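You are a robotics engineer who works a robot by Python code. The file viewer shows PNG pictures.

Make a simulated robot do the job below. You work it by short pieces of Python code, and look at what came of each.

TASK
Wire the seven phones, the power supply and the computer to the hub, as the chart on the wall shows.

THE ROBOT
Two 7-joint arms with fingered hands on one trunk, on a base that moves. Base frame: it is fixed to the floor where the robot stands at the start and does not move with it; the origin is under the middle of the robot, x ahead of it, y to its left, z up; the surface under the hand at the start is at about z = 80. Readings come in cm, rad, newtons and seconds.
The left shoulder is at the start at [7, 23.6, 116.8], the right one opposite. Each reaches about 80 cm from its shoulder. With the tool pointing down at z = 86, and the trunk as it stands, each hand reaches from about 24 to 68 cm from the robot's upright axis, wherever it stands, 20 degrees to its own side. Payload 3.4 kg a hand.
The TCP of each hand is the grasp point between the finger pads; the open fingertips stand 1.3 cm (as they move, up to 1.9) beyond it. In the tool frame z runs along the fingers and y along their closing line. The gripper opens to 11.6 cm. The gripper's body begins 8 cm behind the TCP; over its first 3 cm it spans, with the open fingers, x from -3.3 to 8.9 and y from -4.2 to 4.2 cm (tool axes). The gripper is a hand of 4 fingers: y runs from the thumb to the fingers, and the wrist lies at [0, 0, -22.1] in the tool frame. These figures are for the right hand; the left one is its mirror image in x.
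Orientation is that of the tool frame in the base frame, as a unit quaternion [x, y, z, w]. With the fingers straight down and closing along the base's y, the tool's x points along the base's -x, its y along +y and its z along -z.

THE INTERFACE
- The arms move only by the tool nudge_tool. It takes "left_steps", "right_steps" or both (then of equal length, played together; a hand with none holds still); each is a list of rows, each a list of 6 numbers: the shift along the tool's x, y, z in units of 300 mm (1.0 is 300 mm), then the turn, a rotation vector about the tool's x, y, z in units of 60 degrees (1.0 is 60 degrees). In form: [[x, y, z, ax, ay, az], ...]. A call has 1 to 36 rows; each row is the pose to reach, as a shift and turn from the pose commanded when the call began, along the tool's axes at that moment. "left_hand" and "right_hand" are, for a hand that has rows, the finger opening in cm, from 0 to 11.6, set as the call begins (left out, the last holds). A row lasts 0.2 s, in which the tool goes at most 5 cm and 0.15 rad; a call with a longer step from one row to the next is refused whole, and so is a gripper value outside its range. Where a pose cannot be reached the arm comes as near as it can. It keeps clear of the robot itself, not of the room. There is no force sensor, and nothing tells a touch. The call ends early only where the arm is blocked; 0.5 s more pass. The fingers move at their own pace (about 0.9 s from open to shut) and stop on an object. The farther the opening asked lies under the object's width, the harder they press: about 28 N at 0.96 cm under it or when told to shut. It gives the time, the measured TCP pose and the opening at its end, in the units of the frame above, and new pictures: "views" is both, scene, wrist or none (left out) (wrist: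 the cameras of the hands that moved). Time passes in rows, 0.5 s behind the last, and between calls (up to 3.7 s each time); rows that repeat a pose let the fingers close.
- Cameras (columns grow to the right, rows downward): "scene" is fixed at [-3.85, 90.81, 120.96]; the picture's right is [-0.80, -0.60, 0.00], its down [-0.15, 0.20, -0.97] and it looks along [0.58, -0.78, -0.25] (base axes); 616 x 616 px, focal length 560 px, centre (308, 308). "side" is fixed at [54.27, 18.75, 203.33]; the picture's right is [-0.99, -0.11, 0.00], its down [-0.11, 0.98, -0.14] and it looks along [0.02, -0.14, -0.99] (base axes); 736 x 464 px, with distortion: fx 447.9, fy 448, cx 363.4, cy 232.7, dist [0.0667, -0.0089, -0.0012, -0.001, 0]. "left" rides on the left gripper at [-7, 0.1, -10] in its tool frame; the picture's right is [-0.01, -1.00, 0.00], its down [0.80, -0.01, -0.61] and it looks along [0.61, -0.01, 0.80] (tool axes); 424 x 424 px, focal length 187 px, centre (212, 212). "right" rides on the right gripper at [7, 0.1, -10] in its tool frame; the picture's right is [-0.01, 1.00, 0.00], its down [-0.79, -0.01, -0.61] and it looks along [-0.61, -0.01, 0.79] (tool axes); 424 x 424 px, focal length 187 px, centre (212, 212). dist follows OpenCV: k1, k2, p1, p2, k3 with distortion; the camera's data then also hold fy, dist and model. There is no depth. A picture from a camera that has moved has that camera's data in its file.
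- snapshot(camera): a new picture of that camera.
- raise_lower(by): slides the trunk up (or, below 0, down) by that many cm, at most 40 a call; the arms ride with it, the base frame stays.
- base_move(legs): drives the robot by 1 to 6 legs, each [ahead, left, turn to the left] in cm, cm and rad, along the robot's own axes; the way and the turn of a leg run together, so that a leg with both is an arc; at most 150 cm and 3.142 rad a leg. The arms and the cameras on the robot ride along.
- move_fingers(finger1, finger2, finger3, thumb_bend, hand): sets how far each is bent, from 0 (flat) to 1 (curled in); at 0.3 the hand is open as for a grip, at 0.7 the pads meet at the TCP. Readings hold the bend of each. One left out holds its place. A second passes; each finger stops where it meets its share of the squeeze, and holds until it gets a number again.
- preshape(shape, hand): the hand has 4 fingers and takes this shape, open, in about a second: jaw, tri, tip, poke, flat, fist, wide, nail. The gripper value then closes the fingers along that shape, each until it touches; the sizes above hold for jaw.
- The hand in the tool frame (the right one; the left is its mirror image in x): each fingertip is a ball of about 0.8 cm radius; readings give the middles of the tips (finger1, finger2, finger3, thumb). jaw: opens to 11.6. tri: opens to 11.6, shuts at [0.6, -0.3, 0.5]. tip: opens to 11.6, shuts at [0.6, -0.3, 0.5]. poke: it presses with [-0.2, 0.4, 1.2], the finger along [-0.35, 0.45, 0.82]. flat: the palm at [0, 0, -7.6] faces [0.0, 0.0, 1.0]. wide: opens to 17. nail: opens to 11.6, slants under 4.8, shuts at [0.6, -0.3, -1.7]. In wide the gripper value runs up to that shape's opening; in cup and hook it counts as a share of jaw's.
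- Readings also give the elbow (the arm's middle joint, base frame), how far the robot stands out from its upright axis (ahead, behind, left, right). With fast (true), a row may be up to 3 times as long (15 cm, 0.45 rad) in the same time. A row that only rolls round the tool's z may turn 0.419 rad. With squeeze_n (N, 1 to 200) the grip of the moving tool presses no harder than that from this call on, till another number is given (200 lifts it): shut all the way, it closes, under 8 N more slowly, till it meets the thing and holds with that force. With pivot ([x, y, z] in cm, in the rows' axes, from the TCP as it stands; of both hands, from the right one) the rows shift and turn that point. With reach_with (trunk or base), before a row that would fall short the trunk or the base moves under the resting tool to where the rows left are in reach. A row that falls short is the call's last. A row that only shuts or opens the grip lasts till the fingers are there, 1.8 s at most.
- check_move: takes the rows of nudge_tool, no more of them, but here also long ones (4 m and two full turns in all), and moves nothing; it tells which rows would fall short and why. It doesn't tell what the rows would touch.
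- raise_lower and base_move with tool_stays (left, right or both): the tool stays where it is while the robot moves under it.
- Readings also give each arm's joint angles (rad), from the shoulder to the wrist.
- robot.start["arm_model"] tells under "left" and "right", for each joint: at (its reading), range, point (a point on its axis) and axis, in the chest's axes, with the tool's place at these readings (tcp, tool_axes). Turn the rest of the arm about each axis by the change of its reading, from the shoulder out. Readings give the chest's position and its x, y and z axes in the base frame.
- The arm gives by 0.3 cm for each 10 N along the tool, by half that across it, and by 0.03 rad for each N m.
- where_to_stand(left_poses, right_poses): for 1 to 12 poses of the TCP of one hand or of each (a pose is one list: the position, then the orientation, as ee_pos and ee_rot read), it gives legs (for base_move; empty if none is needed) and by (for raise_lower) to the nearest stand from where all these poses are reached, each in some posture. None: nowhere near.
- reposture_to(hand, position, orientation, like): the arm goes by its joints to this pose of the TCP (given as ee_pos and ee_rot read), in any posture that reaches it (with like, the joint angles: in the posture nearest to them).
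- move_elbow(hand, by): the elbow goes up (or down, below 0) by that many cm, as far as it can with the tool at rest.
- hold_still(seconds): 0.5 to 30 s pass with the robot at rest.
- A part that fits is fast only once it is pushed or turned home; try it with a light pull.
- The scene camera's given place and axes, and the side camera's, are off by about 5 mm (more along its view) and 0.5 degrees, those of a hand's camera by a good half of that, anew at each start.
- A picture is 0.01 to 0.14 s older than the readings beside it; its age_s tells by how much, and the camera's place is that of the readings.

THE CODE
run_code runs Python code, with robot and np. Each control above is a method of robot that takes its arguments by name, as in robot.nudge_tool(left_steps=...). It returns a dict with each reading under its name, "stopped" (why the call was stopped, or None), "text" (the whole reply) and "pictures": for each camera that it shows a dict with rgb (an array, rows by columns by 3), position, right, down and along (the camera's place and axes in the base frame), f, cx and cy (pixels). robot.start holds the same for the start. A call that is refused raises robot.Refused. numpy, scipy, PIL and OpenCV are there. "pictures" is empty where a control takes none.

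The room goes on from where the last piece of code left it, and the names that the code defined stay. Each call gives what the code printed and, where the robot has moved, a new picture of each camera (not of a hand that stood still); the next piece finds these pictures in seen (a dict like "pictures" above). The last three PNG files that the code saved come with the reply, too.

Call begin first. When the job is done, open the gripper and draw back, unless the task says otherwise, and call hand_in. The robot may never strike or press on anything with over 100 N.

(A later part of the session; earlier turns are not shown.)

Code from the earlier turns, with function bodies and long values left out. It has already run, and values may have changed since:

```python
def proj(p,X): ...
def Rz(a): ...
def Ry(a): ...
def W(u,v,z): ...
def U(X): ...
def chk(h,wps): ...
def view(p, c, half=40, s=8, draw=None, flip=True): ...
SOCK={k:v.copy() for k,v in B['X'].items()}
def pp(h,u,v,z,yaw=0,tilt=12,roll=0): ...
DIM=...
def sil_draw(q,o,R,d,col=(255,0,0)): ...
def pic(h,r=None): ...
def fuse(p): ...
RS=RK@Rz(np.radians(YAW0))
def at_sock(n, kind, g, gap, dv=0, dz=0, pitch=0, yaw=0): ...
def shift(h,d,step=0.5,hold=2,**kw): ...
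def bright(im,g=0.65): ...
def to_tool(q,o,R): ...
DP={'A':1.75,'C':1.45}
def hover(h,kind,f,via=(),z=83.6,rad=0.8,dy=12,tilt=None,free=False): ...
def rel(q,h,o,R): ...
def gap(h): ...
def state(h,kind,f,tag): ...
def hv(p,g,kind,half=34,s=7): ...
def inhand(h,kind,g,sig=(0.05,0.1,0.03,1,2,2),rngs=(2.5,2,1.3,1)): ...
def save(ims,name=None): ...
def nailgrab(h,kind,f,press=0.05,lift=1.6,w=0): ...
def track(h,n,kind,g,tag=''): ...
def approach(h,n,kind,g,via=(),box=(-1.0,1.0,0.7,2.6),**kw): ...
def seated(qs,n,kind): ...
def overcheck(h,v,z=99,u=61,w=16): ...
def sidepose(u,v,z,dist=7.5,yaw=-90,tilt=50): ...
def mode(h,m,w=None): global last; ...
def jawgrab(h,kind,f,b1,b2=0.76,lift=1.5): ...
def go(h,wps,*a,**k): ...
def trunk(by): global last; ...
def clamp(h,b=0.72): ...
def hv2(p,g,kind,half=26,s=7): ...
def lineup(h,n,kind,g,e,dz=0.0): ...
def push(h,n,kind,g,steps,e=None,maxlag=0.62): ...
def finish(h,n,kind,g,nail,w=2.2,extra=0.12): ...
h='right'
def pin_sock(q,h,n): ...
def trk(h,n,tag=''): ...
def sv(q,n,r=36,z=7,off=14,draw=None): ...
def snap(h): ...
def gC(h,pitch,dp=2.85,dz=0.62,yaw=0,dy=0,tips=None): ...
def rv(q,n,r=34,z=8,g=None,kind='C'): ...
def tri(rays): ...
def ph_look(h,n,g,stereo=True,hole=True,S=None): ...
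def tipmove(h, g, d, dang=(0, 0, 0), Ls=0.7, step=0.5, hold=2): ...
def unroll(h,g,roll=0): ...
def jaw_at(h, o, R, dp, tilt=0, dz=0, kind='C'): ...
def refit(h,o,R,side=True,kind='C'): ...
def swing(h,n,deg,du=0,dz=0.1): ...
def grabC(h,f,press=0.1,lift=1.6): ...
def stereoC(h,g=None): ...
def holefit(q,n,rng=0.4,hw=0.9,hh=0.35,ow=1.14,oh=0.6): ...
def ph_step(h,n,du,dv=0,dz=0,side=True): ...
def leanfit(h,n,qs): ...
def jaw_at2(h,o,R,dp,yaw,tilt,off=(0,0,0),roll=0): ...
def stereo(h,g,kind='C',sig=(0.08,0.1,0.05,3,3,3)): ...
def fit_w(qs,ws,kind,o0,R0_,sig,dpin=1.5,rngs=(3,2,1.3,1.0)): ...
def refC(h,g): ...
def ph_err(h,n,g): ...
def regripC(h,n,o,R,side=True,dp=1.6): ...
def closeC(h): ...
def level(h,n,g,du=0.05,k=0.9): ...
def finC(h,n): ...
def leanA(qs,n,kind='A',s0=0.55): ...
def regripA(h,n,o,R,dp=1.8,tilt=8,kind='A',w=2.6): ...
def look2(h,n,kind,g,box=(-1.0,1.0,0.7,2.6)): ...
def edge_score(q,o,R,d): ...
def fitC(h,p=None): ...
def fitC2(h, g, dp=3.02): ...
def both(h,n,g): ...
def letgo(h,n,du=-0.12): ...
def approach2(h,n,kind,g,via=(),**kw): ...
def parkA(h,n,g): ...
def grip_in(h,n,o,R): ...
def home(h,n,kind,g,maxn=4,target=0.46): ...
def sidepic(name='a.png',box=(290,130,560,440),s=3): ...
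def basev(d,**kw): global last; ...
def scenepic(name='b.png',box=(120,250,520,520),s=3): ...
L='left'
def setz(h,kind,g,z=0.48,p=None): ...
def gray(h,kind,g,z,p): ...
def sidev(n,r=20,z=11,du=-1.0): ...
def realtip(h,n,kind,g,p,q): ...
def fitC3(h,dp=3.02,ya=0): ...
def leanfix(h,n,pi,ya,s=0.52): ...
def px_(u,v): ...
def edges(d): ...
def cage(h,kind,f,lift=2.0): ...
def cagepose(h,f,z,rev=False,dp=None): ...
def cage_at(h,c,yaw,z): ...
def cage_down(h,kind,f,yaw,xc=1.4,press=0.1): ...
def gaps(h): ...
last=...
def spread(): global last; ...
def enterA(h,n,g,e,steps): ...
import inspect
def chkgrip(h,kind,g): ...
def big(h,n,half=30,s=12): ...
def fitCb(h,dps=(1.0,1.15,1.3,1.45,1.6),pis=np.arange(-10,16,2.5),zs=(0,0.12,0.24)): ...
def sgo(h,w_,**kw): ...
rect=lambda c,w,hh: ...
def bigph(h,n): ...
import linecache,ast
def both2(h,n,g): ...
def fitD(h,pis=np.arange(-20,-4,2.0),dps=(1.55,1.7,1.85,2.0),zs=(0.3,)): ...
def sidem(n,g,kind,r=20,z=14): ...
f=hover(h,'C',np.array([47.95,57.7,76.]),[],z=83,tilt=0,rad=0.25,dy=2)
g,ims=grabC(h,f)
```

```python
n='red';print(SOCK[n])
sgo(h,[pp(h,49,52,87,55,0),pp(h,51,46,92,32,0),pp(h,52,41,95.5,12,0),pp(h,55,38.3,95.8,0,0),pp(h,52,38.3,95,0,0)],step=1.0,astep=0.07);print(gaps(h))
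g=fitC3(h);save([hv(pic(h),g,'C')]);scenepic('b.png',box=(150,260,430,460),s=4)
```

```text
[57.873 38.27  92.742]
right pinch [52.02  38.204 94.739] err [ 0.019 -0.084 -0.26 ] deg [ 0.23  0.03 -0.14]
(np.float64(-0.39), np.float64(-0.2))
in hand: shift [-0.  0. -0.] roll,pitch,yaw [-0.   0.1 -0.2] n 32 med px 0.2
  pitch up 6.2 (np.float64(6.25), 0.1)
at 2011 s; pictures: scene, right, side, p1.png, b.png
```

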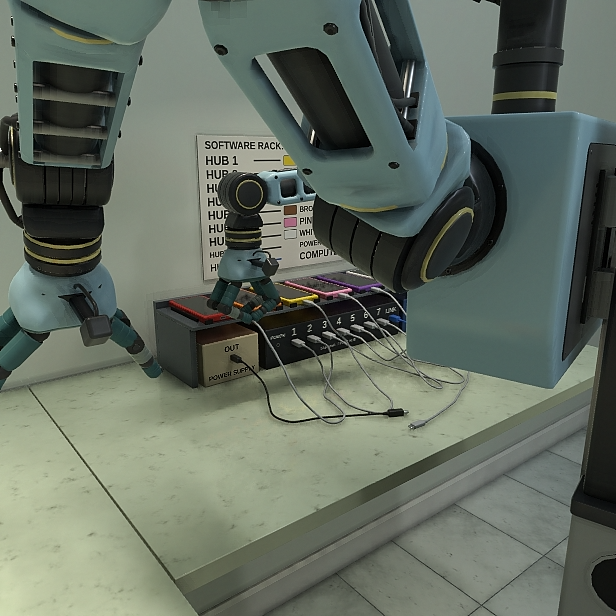

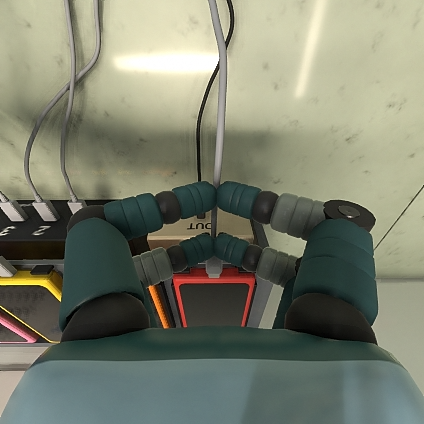

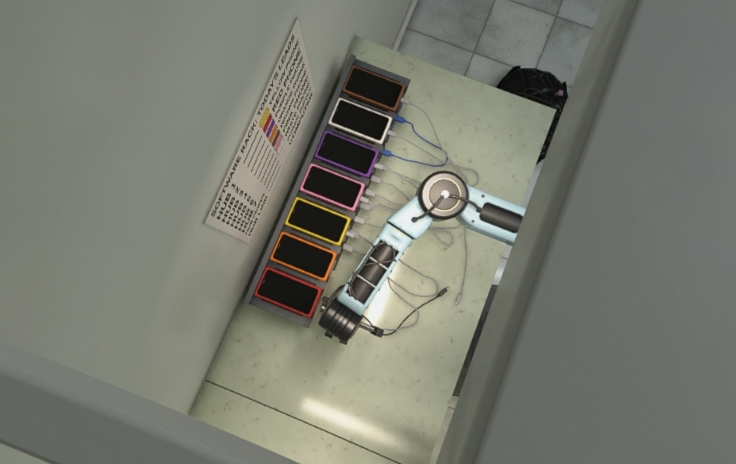

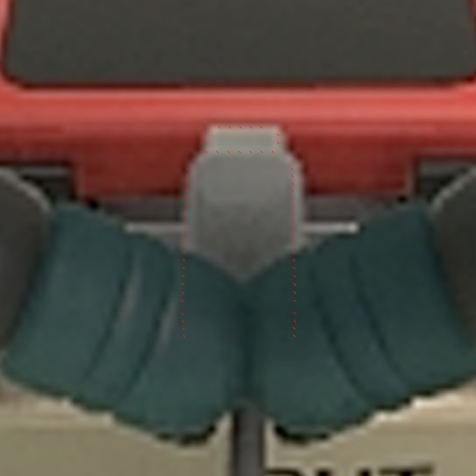

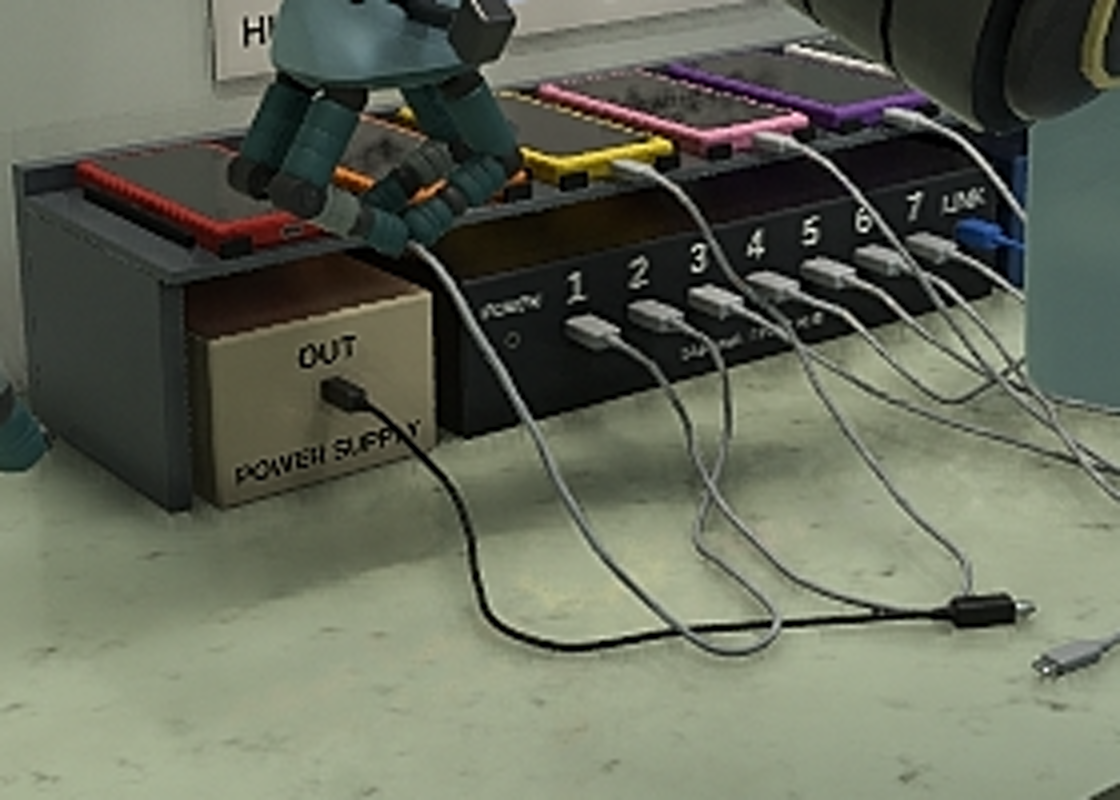

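```python
sgo(h,[at_sock(n,'C',g,3.0,dz=0.1)],step=0.8,astep=0.06)
sgo(L,[pp(L,40,70,100,-70,30)],astep=0.14);sgo(L,[sidepose(50,40,96,16,-80,45),sidepose(50.5,38.3,94.0,13,-80,45)],astep=0.14)
sgo(h,[at_sock(n,'C',g,1.6,dz=0.03)],step=0.6,astep=0.06)
e=ph_err(h,n,g);save(both2(h,n,g));print(U(fuse(snap(L))['position']).round(1))
```

```text
right pinch [51.187 38.25  93.331] err [-0.019  0.019 -0.088] deg [ 0.09 -0.14 -0.06]
left pinch [39.821 69.957 99.882] err [-0.164 -0.04  -0.124] deg [-0.09 -0.31 -0.39]
left pinch [48.584 49.471 93.91 ] err [ 0.057 -0.012 -0.13 ] deg [ 0.26 -0.13  0.06]
right pinch [52.776 38.095 93.14 ] err [ 0.169 -0.121 -0.208] deg [ 0.2  -0.13 -0.18]
 tip vs hole (mono, fixed g) [-1.46 -0.1  -0.16] score 0.79 hole [-0.03 -0.  ]
[46.  63.  95.2]
at 2019 s; pictures: scene, right, left, side, p2.png
```

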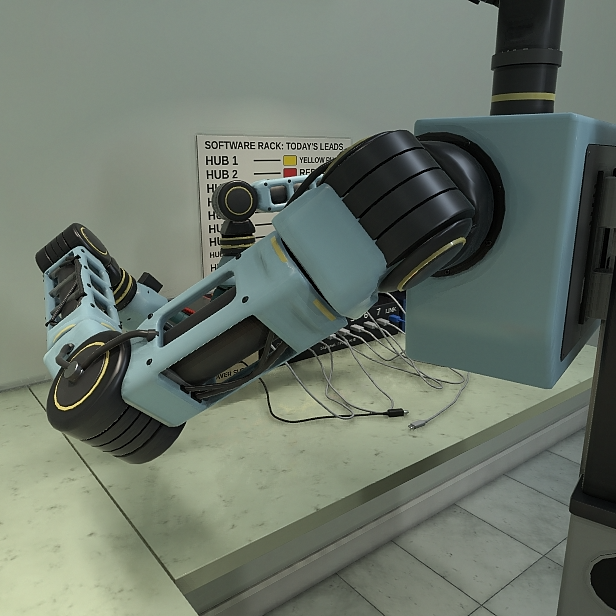

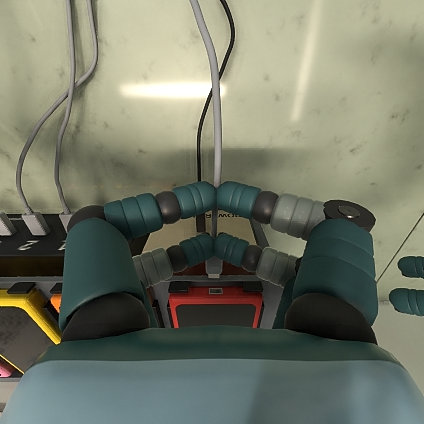

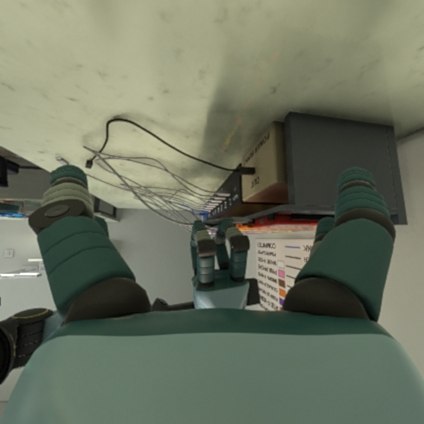

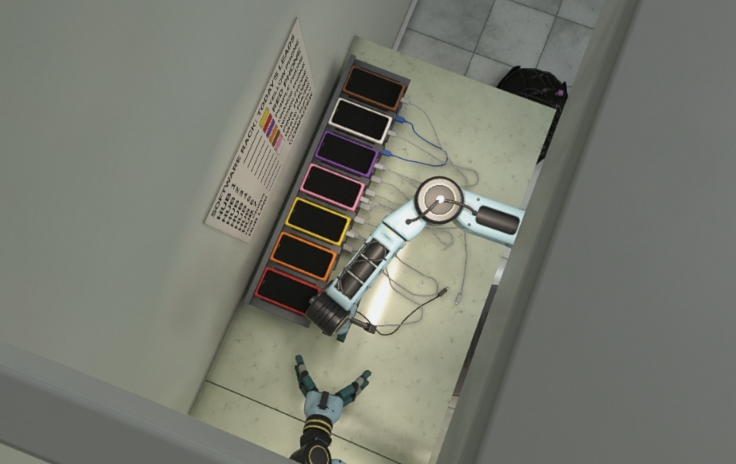

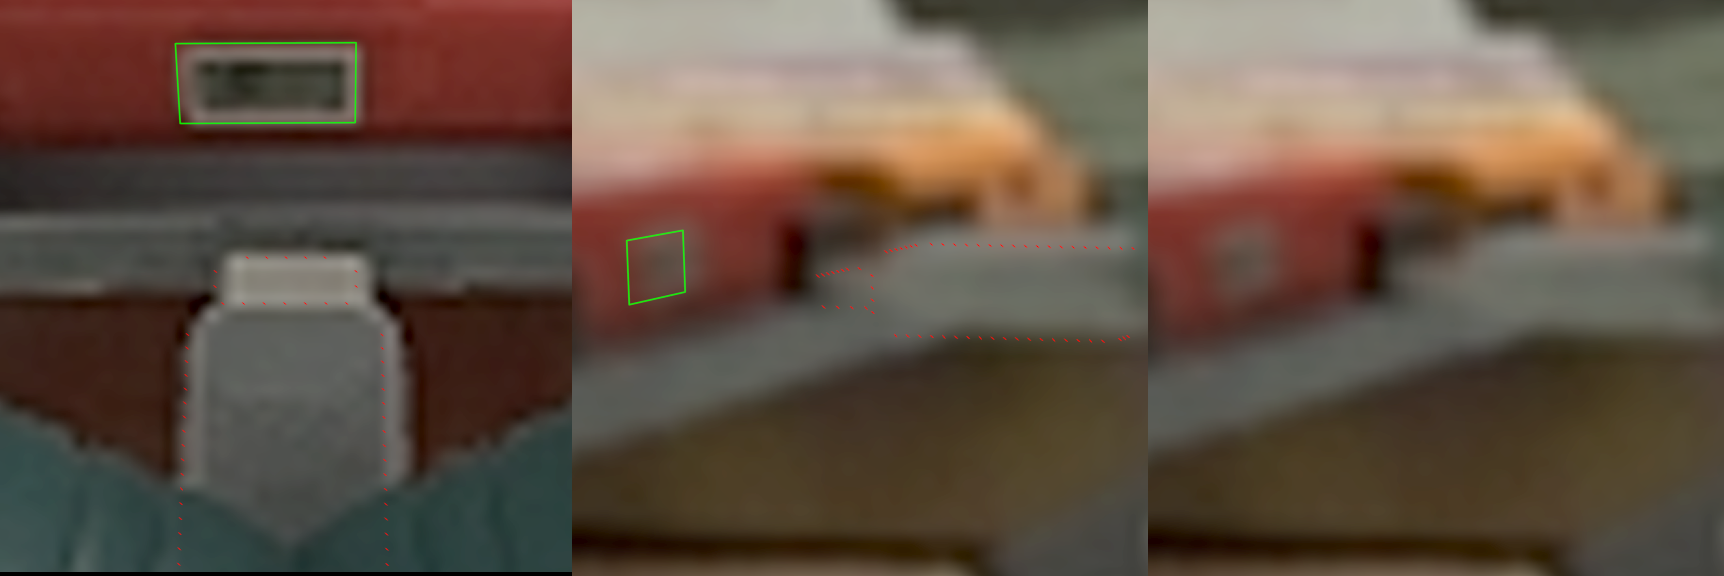

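```python
shift(h,[0.95,0.15,0.1],step=0.4)
e=ph_err(h,n,g);save(both2(h,n,g))
```

```text
tip vs hole (mono, fixed g) [-0.68  0.08  0.01] score 0.65 hole [-0.02 -0.02]
at 2020 s; pictures: scene, right, side, p3.png
```

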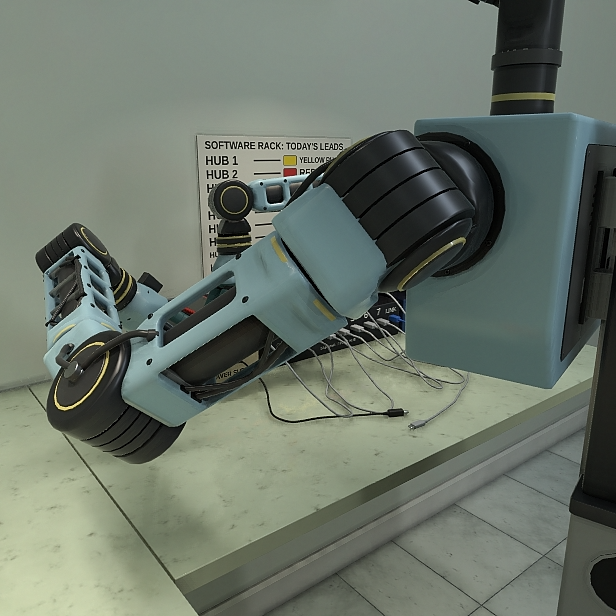

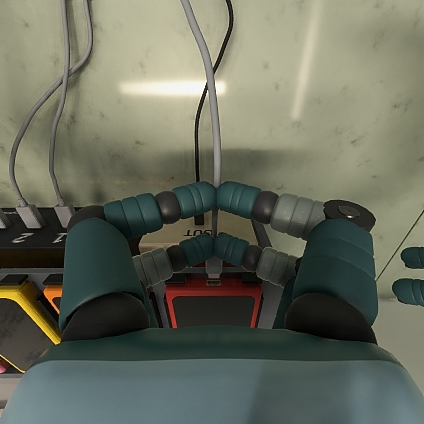

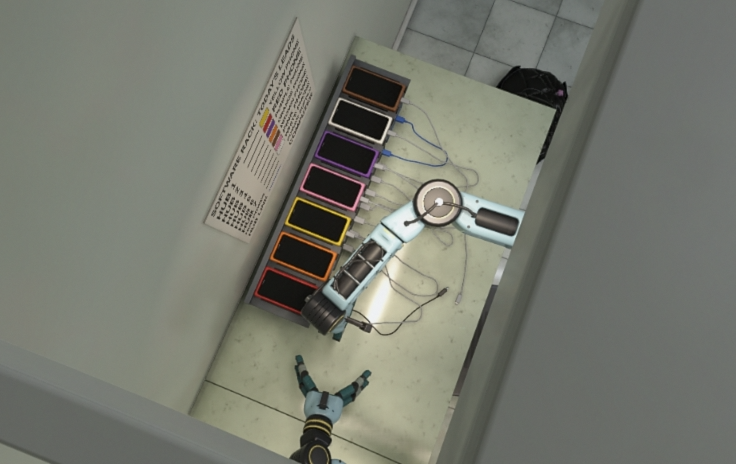

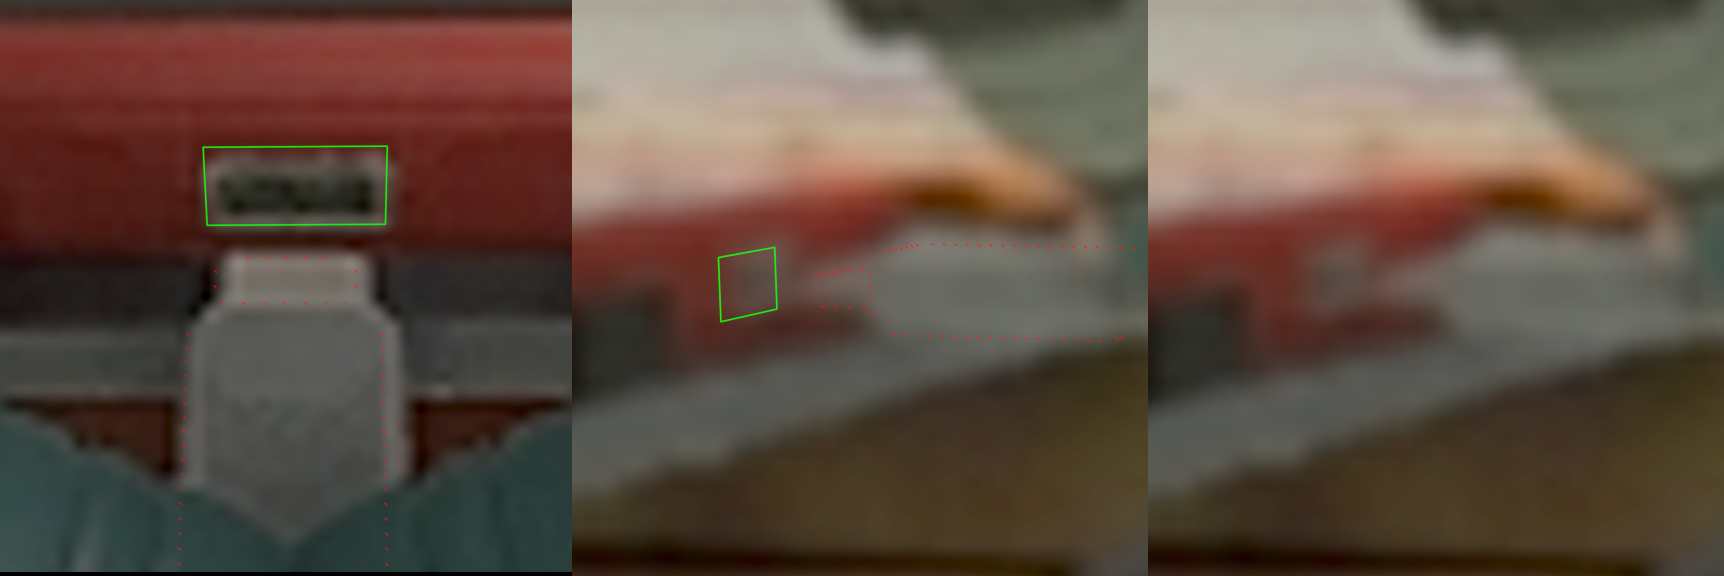

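```python
ims=[ph_step(h,n,0.4),ph_step(h,n,0.2),ph_step(h,n,0.15),ph_step(h,n,0.12)];save(ims)
```

```text
pinch [-3.82  0.06  0.62] cmd [-3.87  0.04  0.65] lag [-0.05 -0.02  0.03] gap -0.39
pinch [-3.74  0.03  0.57] cmd [-3.67  0.04  0.65] lag [0.07 0.   0.08] gap -0.35
pinch [-3.62  0.04  0.69] cmd [-3.52  0.04  0.65] lag [ 0.1  -0.01 -0.03] gap -0.35
pinch [-3.56 -0.05  0.55] cmd [-3.4   0.04  0.65] lag [0.16 0.08 0.1 ] gap -0.35
at 2023 s; pictures: scene, right, side, p4.png
```

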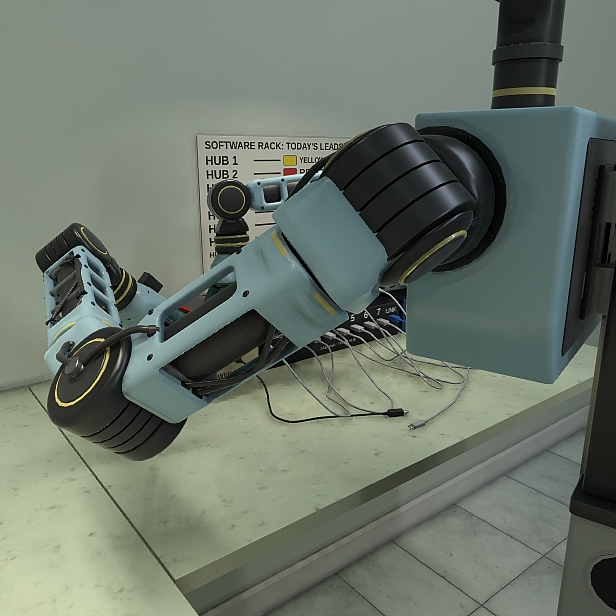

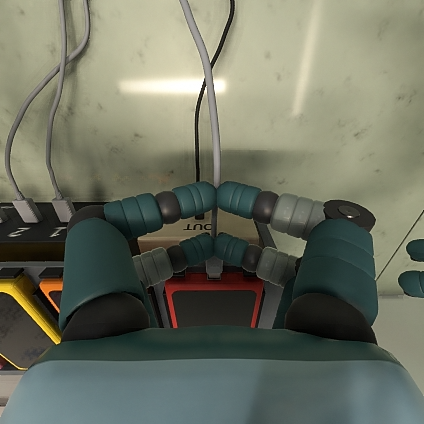

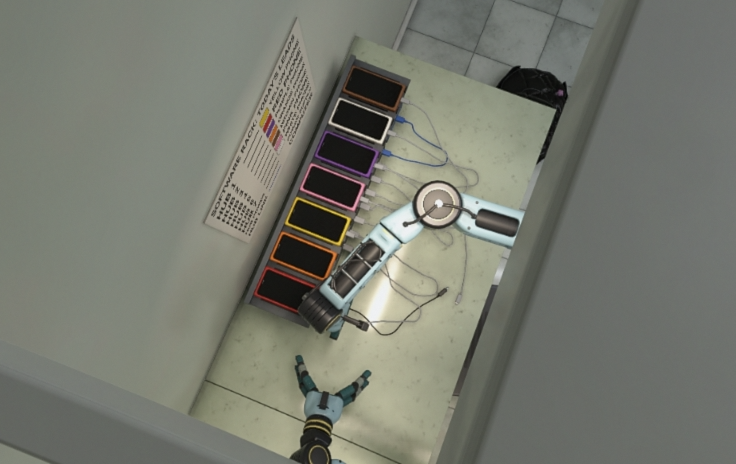

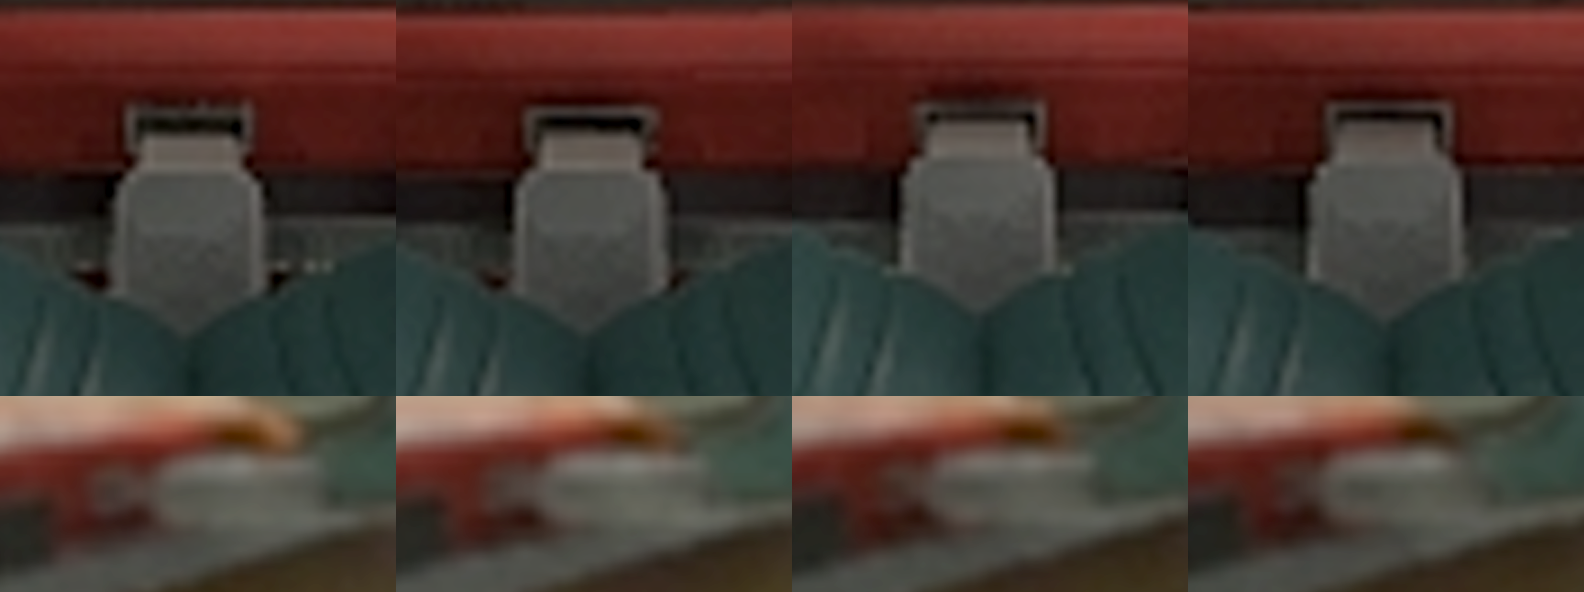

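```python
ph_step(h,n,0.1,-0.03,0,False);ims=[bigph(h,n)]
ph_step(h,n,0.07,0,0,False);ims.append(bigph(h,n));save(ims)
```

```text
pinch [-3.41 -0.01  0.6 ] cmd [-3.3   0.01  0.65] lag [0.11 0.02 0.05] gap -0.35
pinch [-3.38  0.02  0.55] cmd [-3.23  0.01  0.65] lag [ 0.15 -0.01  0.1 ] gap -0.32
at 2024 s; pictures: scene, side, p5.png
```

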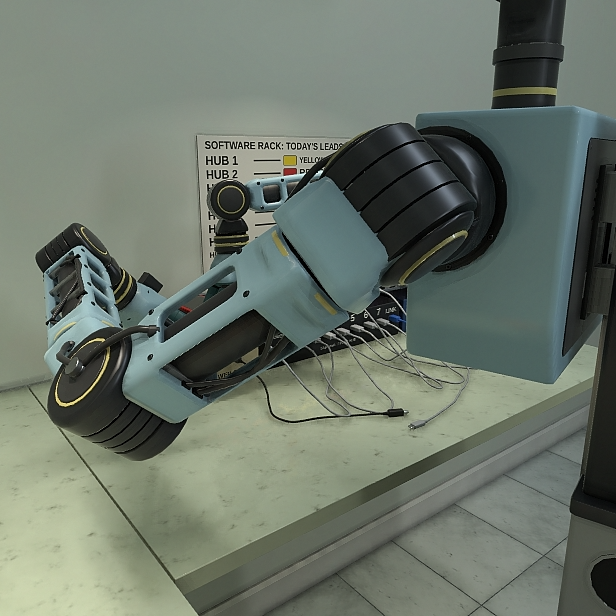

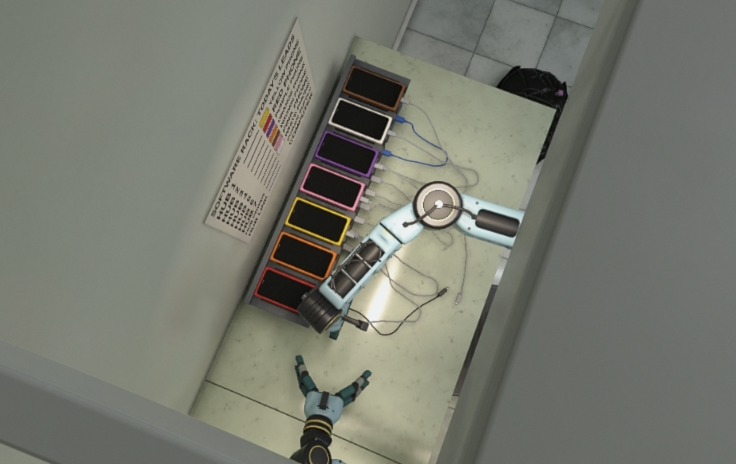

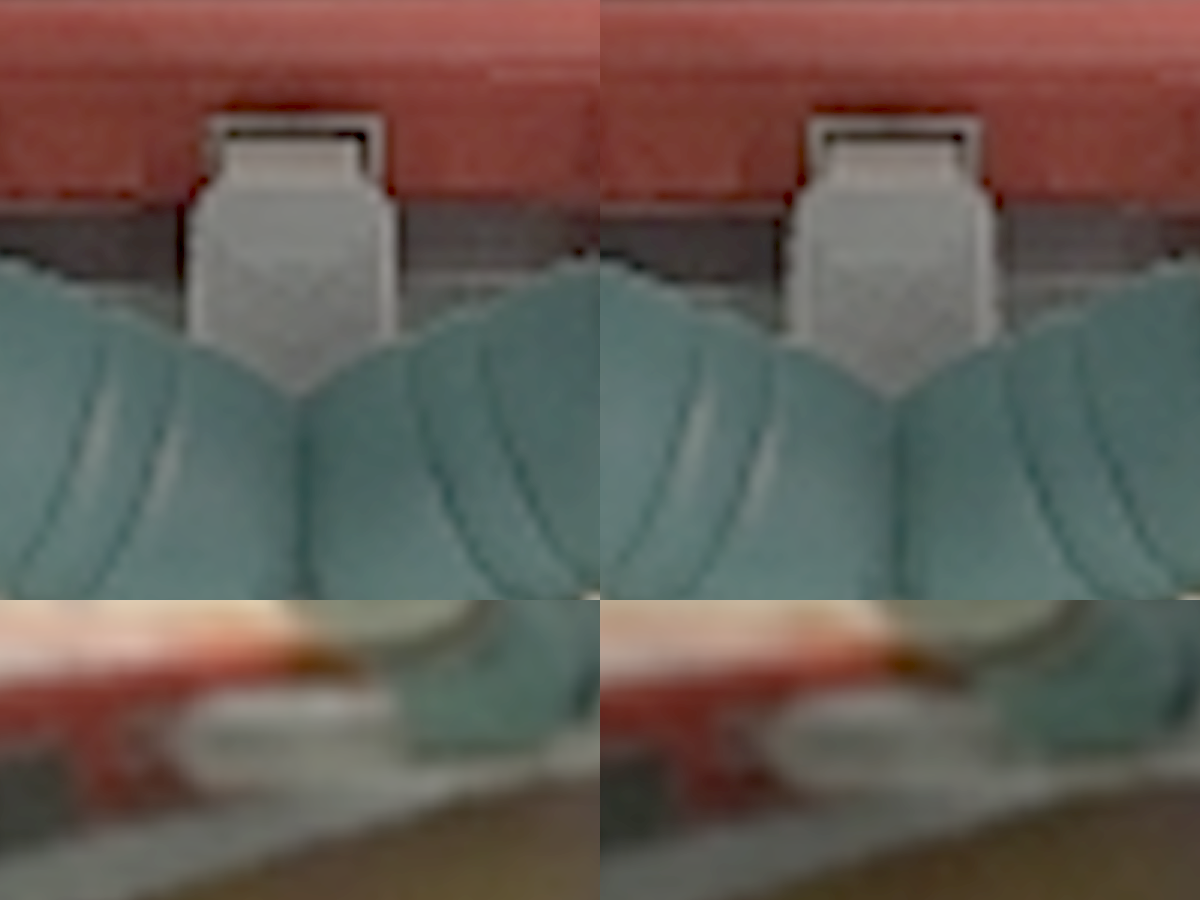

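```python
ph_step(h,n,0.08,0,0,False);im0=bigph(h,n)
o,R,ims=letgo(h,n,du=-0.14);save([im0[:600]]+ims)
```

```text
pinch [-3.45  0.07  0.54] cmd [-3.15  0.01  0.65] lag [ 0.3  -0.06  0.11] gap -0.31
(15, 5, 0, 0.75, 0)
fit: shift [-0.06  -0.009 -0.01 ] roll,pitch,yaw [ 6.1  3.5 -1.5] n [61, 31] med px 0.17
tip [-0.1  -0.02  0.06] roll,pitch,yaw [ 6.3 11.5  3.6]
at 2029 s; pictures: scene, right, side, p6.png
```

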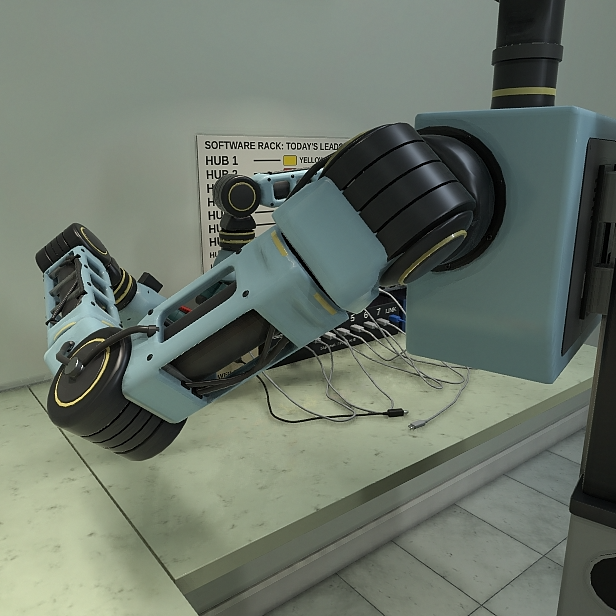

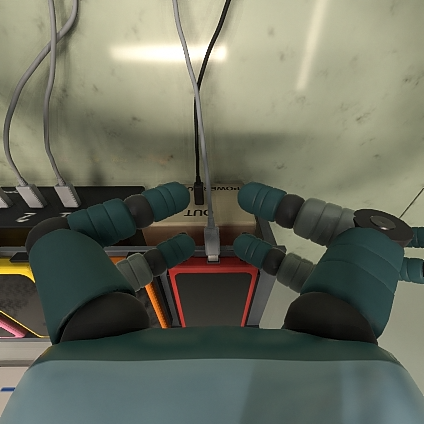

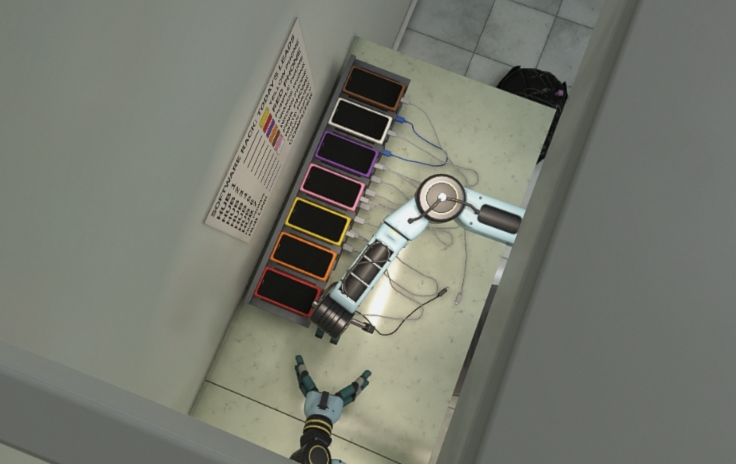

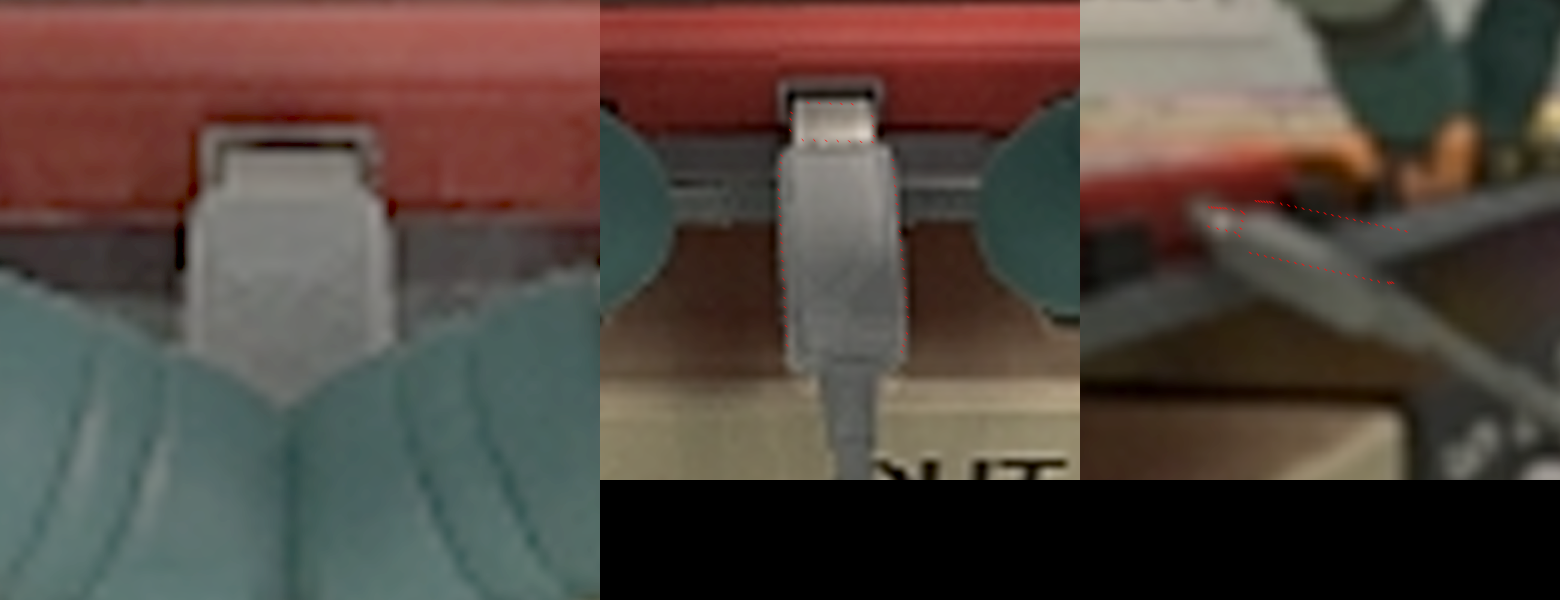

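```python
o,R,ims=leanfix(h,n,29,4,s=0.66);save(ims)
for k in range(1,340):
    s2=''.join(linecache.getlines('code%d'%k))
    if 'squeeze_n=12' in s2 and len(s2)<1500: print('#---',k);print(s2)
```

```text
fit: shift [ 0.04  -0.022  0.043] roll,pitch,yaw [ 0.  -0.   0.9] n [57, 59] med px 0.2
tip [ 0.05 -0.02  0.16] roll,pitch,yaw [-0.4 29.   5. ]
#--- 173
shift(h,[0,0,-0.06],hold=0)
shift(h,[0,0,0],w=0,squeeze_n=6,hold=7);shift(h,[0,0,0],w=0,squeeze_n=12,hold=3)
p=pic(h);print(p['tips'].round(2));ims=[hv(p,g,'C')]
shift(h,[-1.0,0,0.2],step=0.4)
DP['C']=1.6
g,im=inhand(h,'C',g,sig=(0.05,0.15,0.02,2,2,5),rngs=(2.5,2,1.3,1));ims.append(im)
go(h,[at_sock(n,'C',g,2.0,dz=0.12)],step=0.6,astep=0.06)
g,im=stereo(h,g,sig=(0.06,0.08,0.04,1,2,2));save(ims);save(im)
at 2029 s; pictures: p0.png
```

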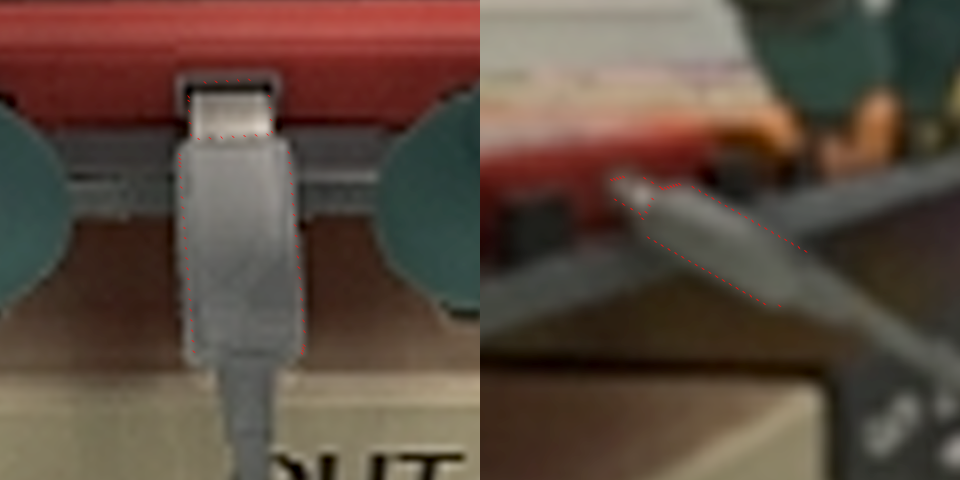

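```python
R=RS@Rz(np.radians(5))@Ry(np.radians(-29));o=W(*SOCK[n])+RS@np.array([0.06,-0.02,0.1])-R[:,0]*0.7;o_,R_=o.copy(),R.copy()
g,e,ims=regripC(h,n,o,R)
p=pic(h);q=fuse(p);g1=to_tool(q,o_,R_);t=p['tips'];print('by nominal pose',(g1[1].T@((t[1]+t[2])/2-g1[0])).round(2))
q2=fuse(snap(L));save(ims+[bright(view(q2,proj(q2,o-R[:,0])[0],24,10,sil_draw(q2,o,R,DIM['C'])),.7)])
```

```text
in hand: shift [-0.079  0.1    0.014] roll,pitch,yaw [-0.   0.5 -1.3] n 59 med px 0.42
 pinch in plug [-1.18 -0.07  0.7 ]
in hand: shift [-0.082 -0.078  0.011] roll,pitch,yaw [0.  0.2 0.3] n 58 med px 0.36
 pinch in plug [-1.6  -0.   -0.15]
by nominal pose [-1.77  0.06 -0.1 ]
at 2037 s; pictures: scene, right, side, p1.png
```

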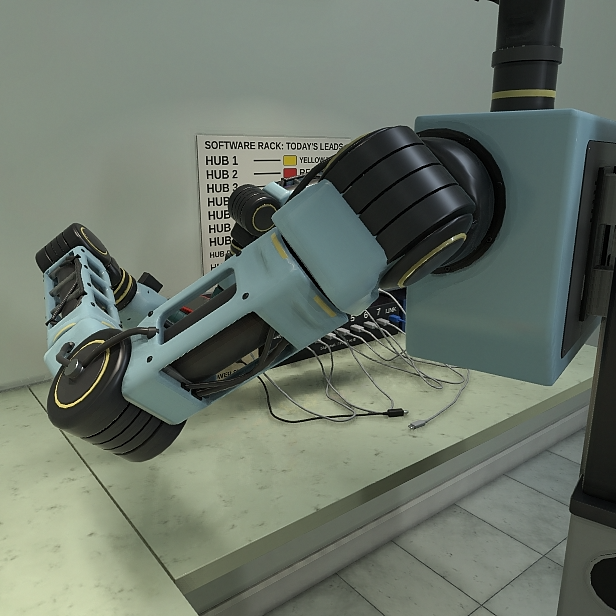

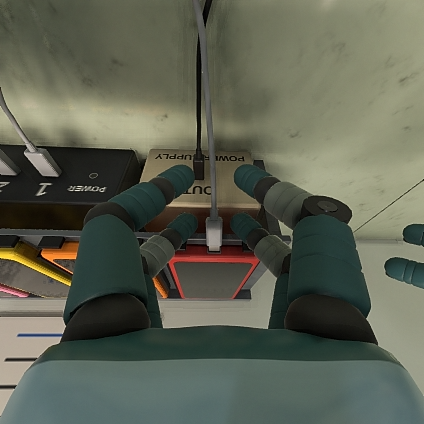

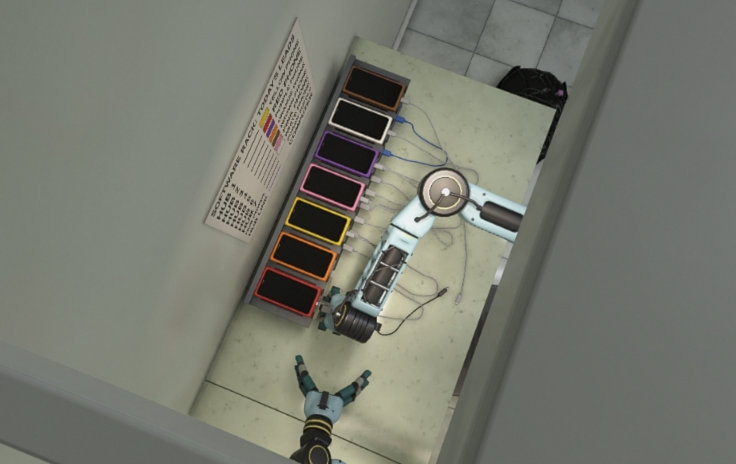

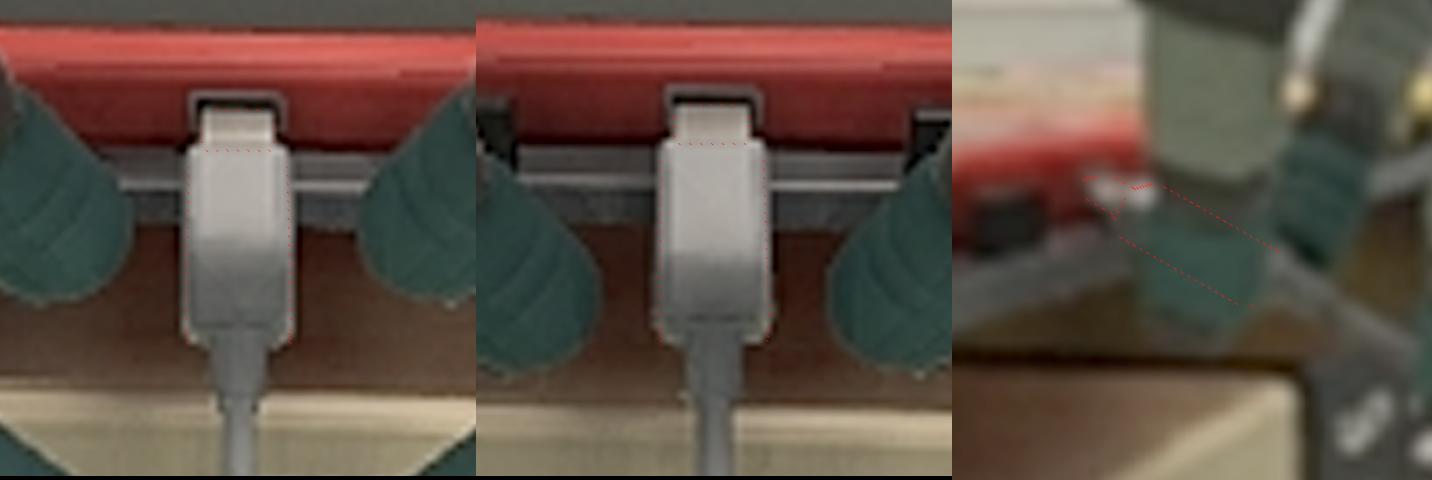

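```python
shift(h,RS.T@(R_@np.array([0.1,-0.02,0.06])),hold=0)
shift(h,[0,0,0],w=0,squeeze_n=6,hold=7);shift(h,[0,0,0],w=0,squeeze_n=12,hold=3)
p=pic(h);g=to_tool(fuse(p),o_,R_);print(gaps(h));ims=[hv(p,g,'C')]
shift(h,[-1.0,0,0.2],step=0.4)
DP['C']=1.6
g,im=inhand(h,'C',g,sig=(0.05,0.15,0.02,2,2,5),rngs=(2.5,2,1.3,1));ims.append(im)
sgo(h,[at_sock(n,'C',g,1.8,dz=0.05)],step=0.6,astep=0.06)
save(ims);save(both2(h,n,g))
```

```text
(np.float64(0.49), np.float64(-0.53))
in hand: shift [-0.035  0.093  0.007] roll,pitch,yaw [ 0.1 -1.8 -0.8] n 39 med px 0.37
  pinch in plug [-1.61 -0.04  0.01] gaps 0.49 -0.53 pitch in hand -14.0
right pinch [53.843 38.351 92.858] err [ 0.018  0.081 -0.014] deg [ 0.16  0.16 -0.05]
at 2045 s; pictures: scene, right, side, p2.png, p3.png
```

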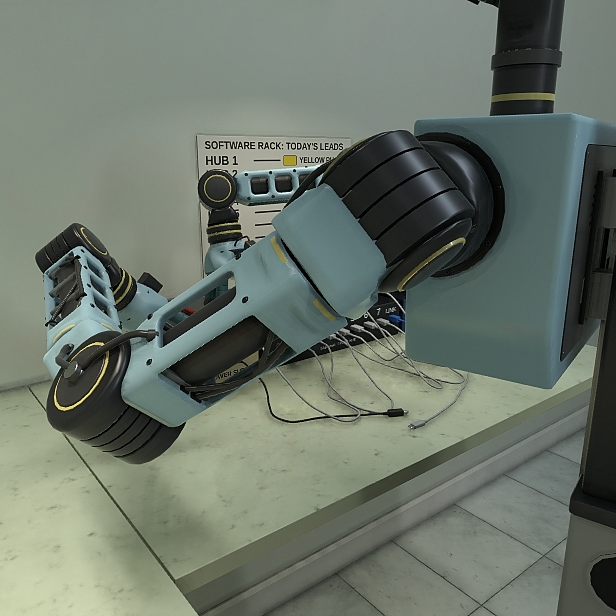

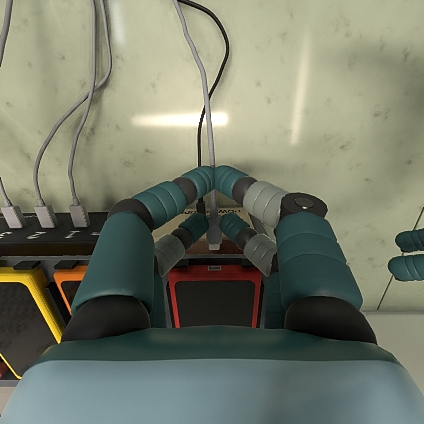

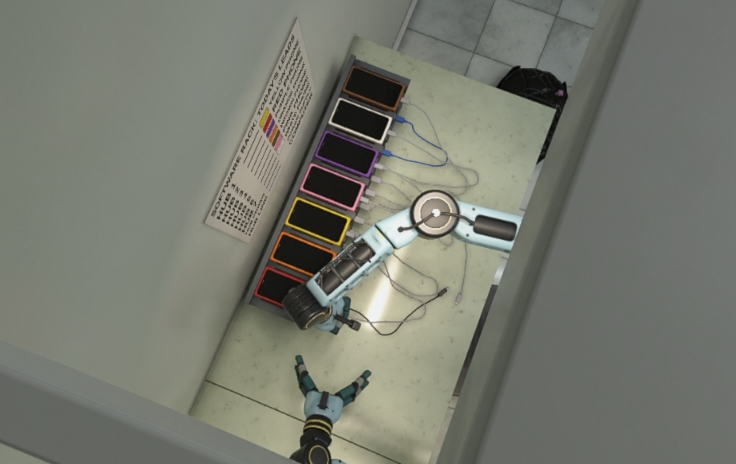

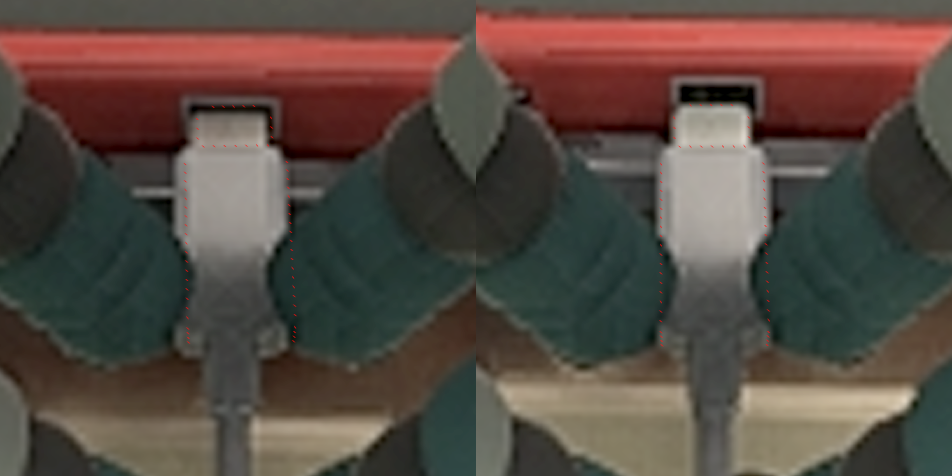

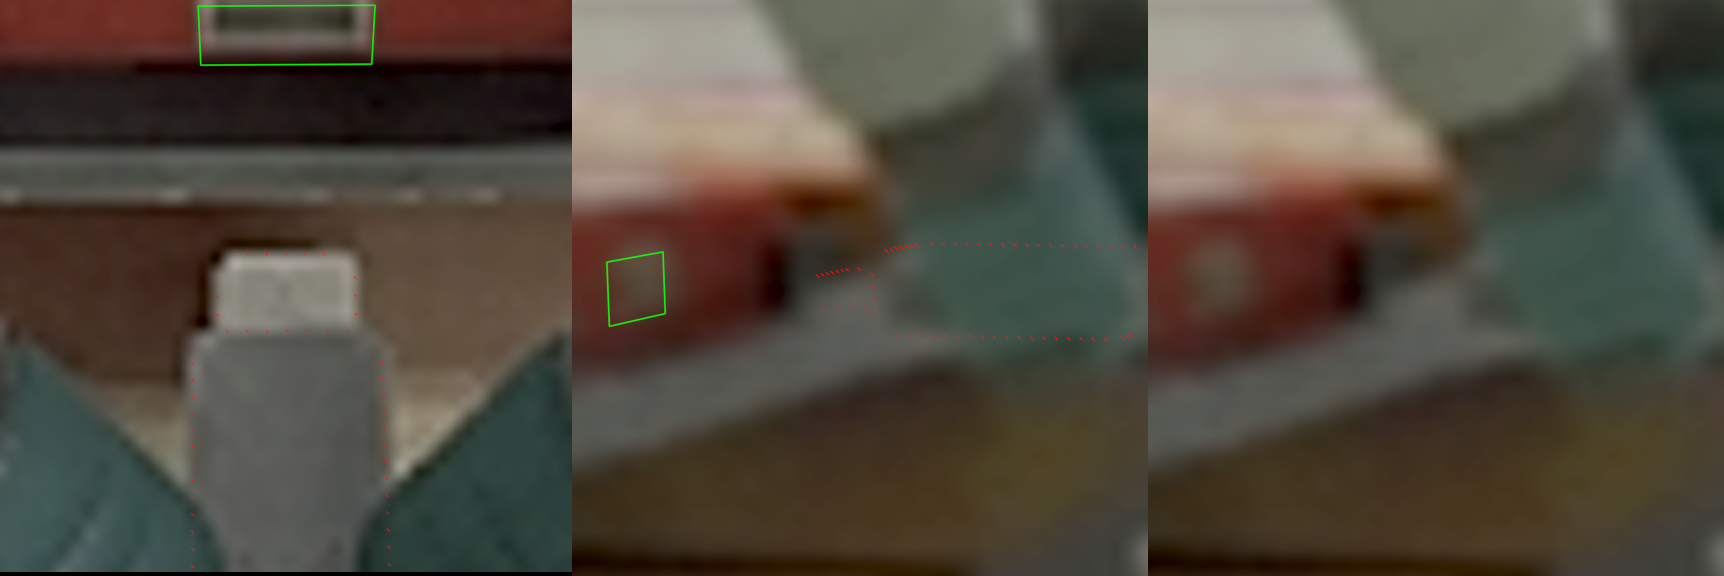

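```python
shift(h,[1.15,0,0.02],step=0.4)
e=ph_err(h,n,g);save(both2(h,n,g))
```

```text
tip vs hole (mono, fixed g) [-0.67 -0.04 -0.17] score 0.81 hole [0.07 0.19]
at 2046 s; pictures: scene, right, side, p4.png
```

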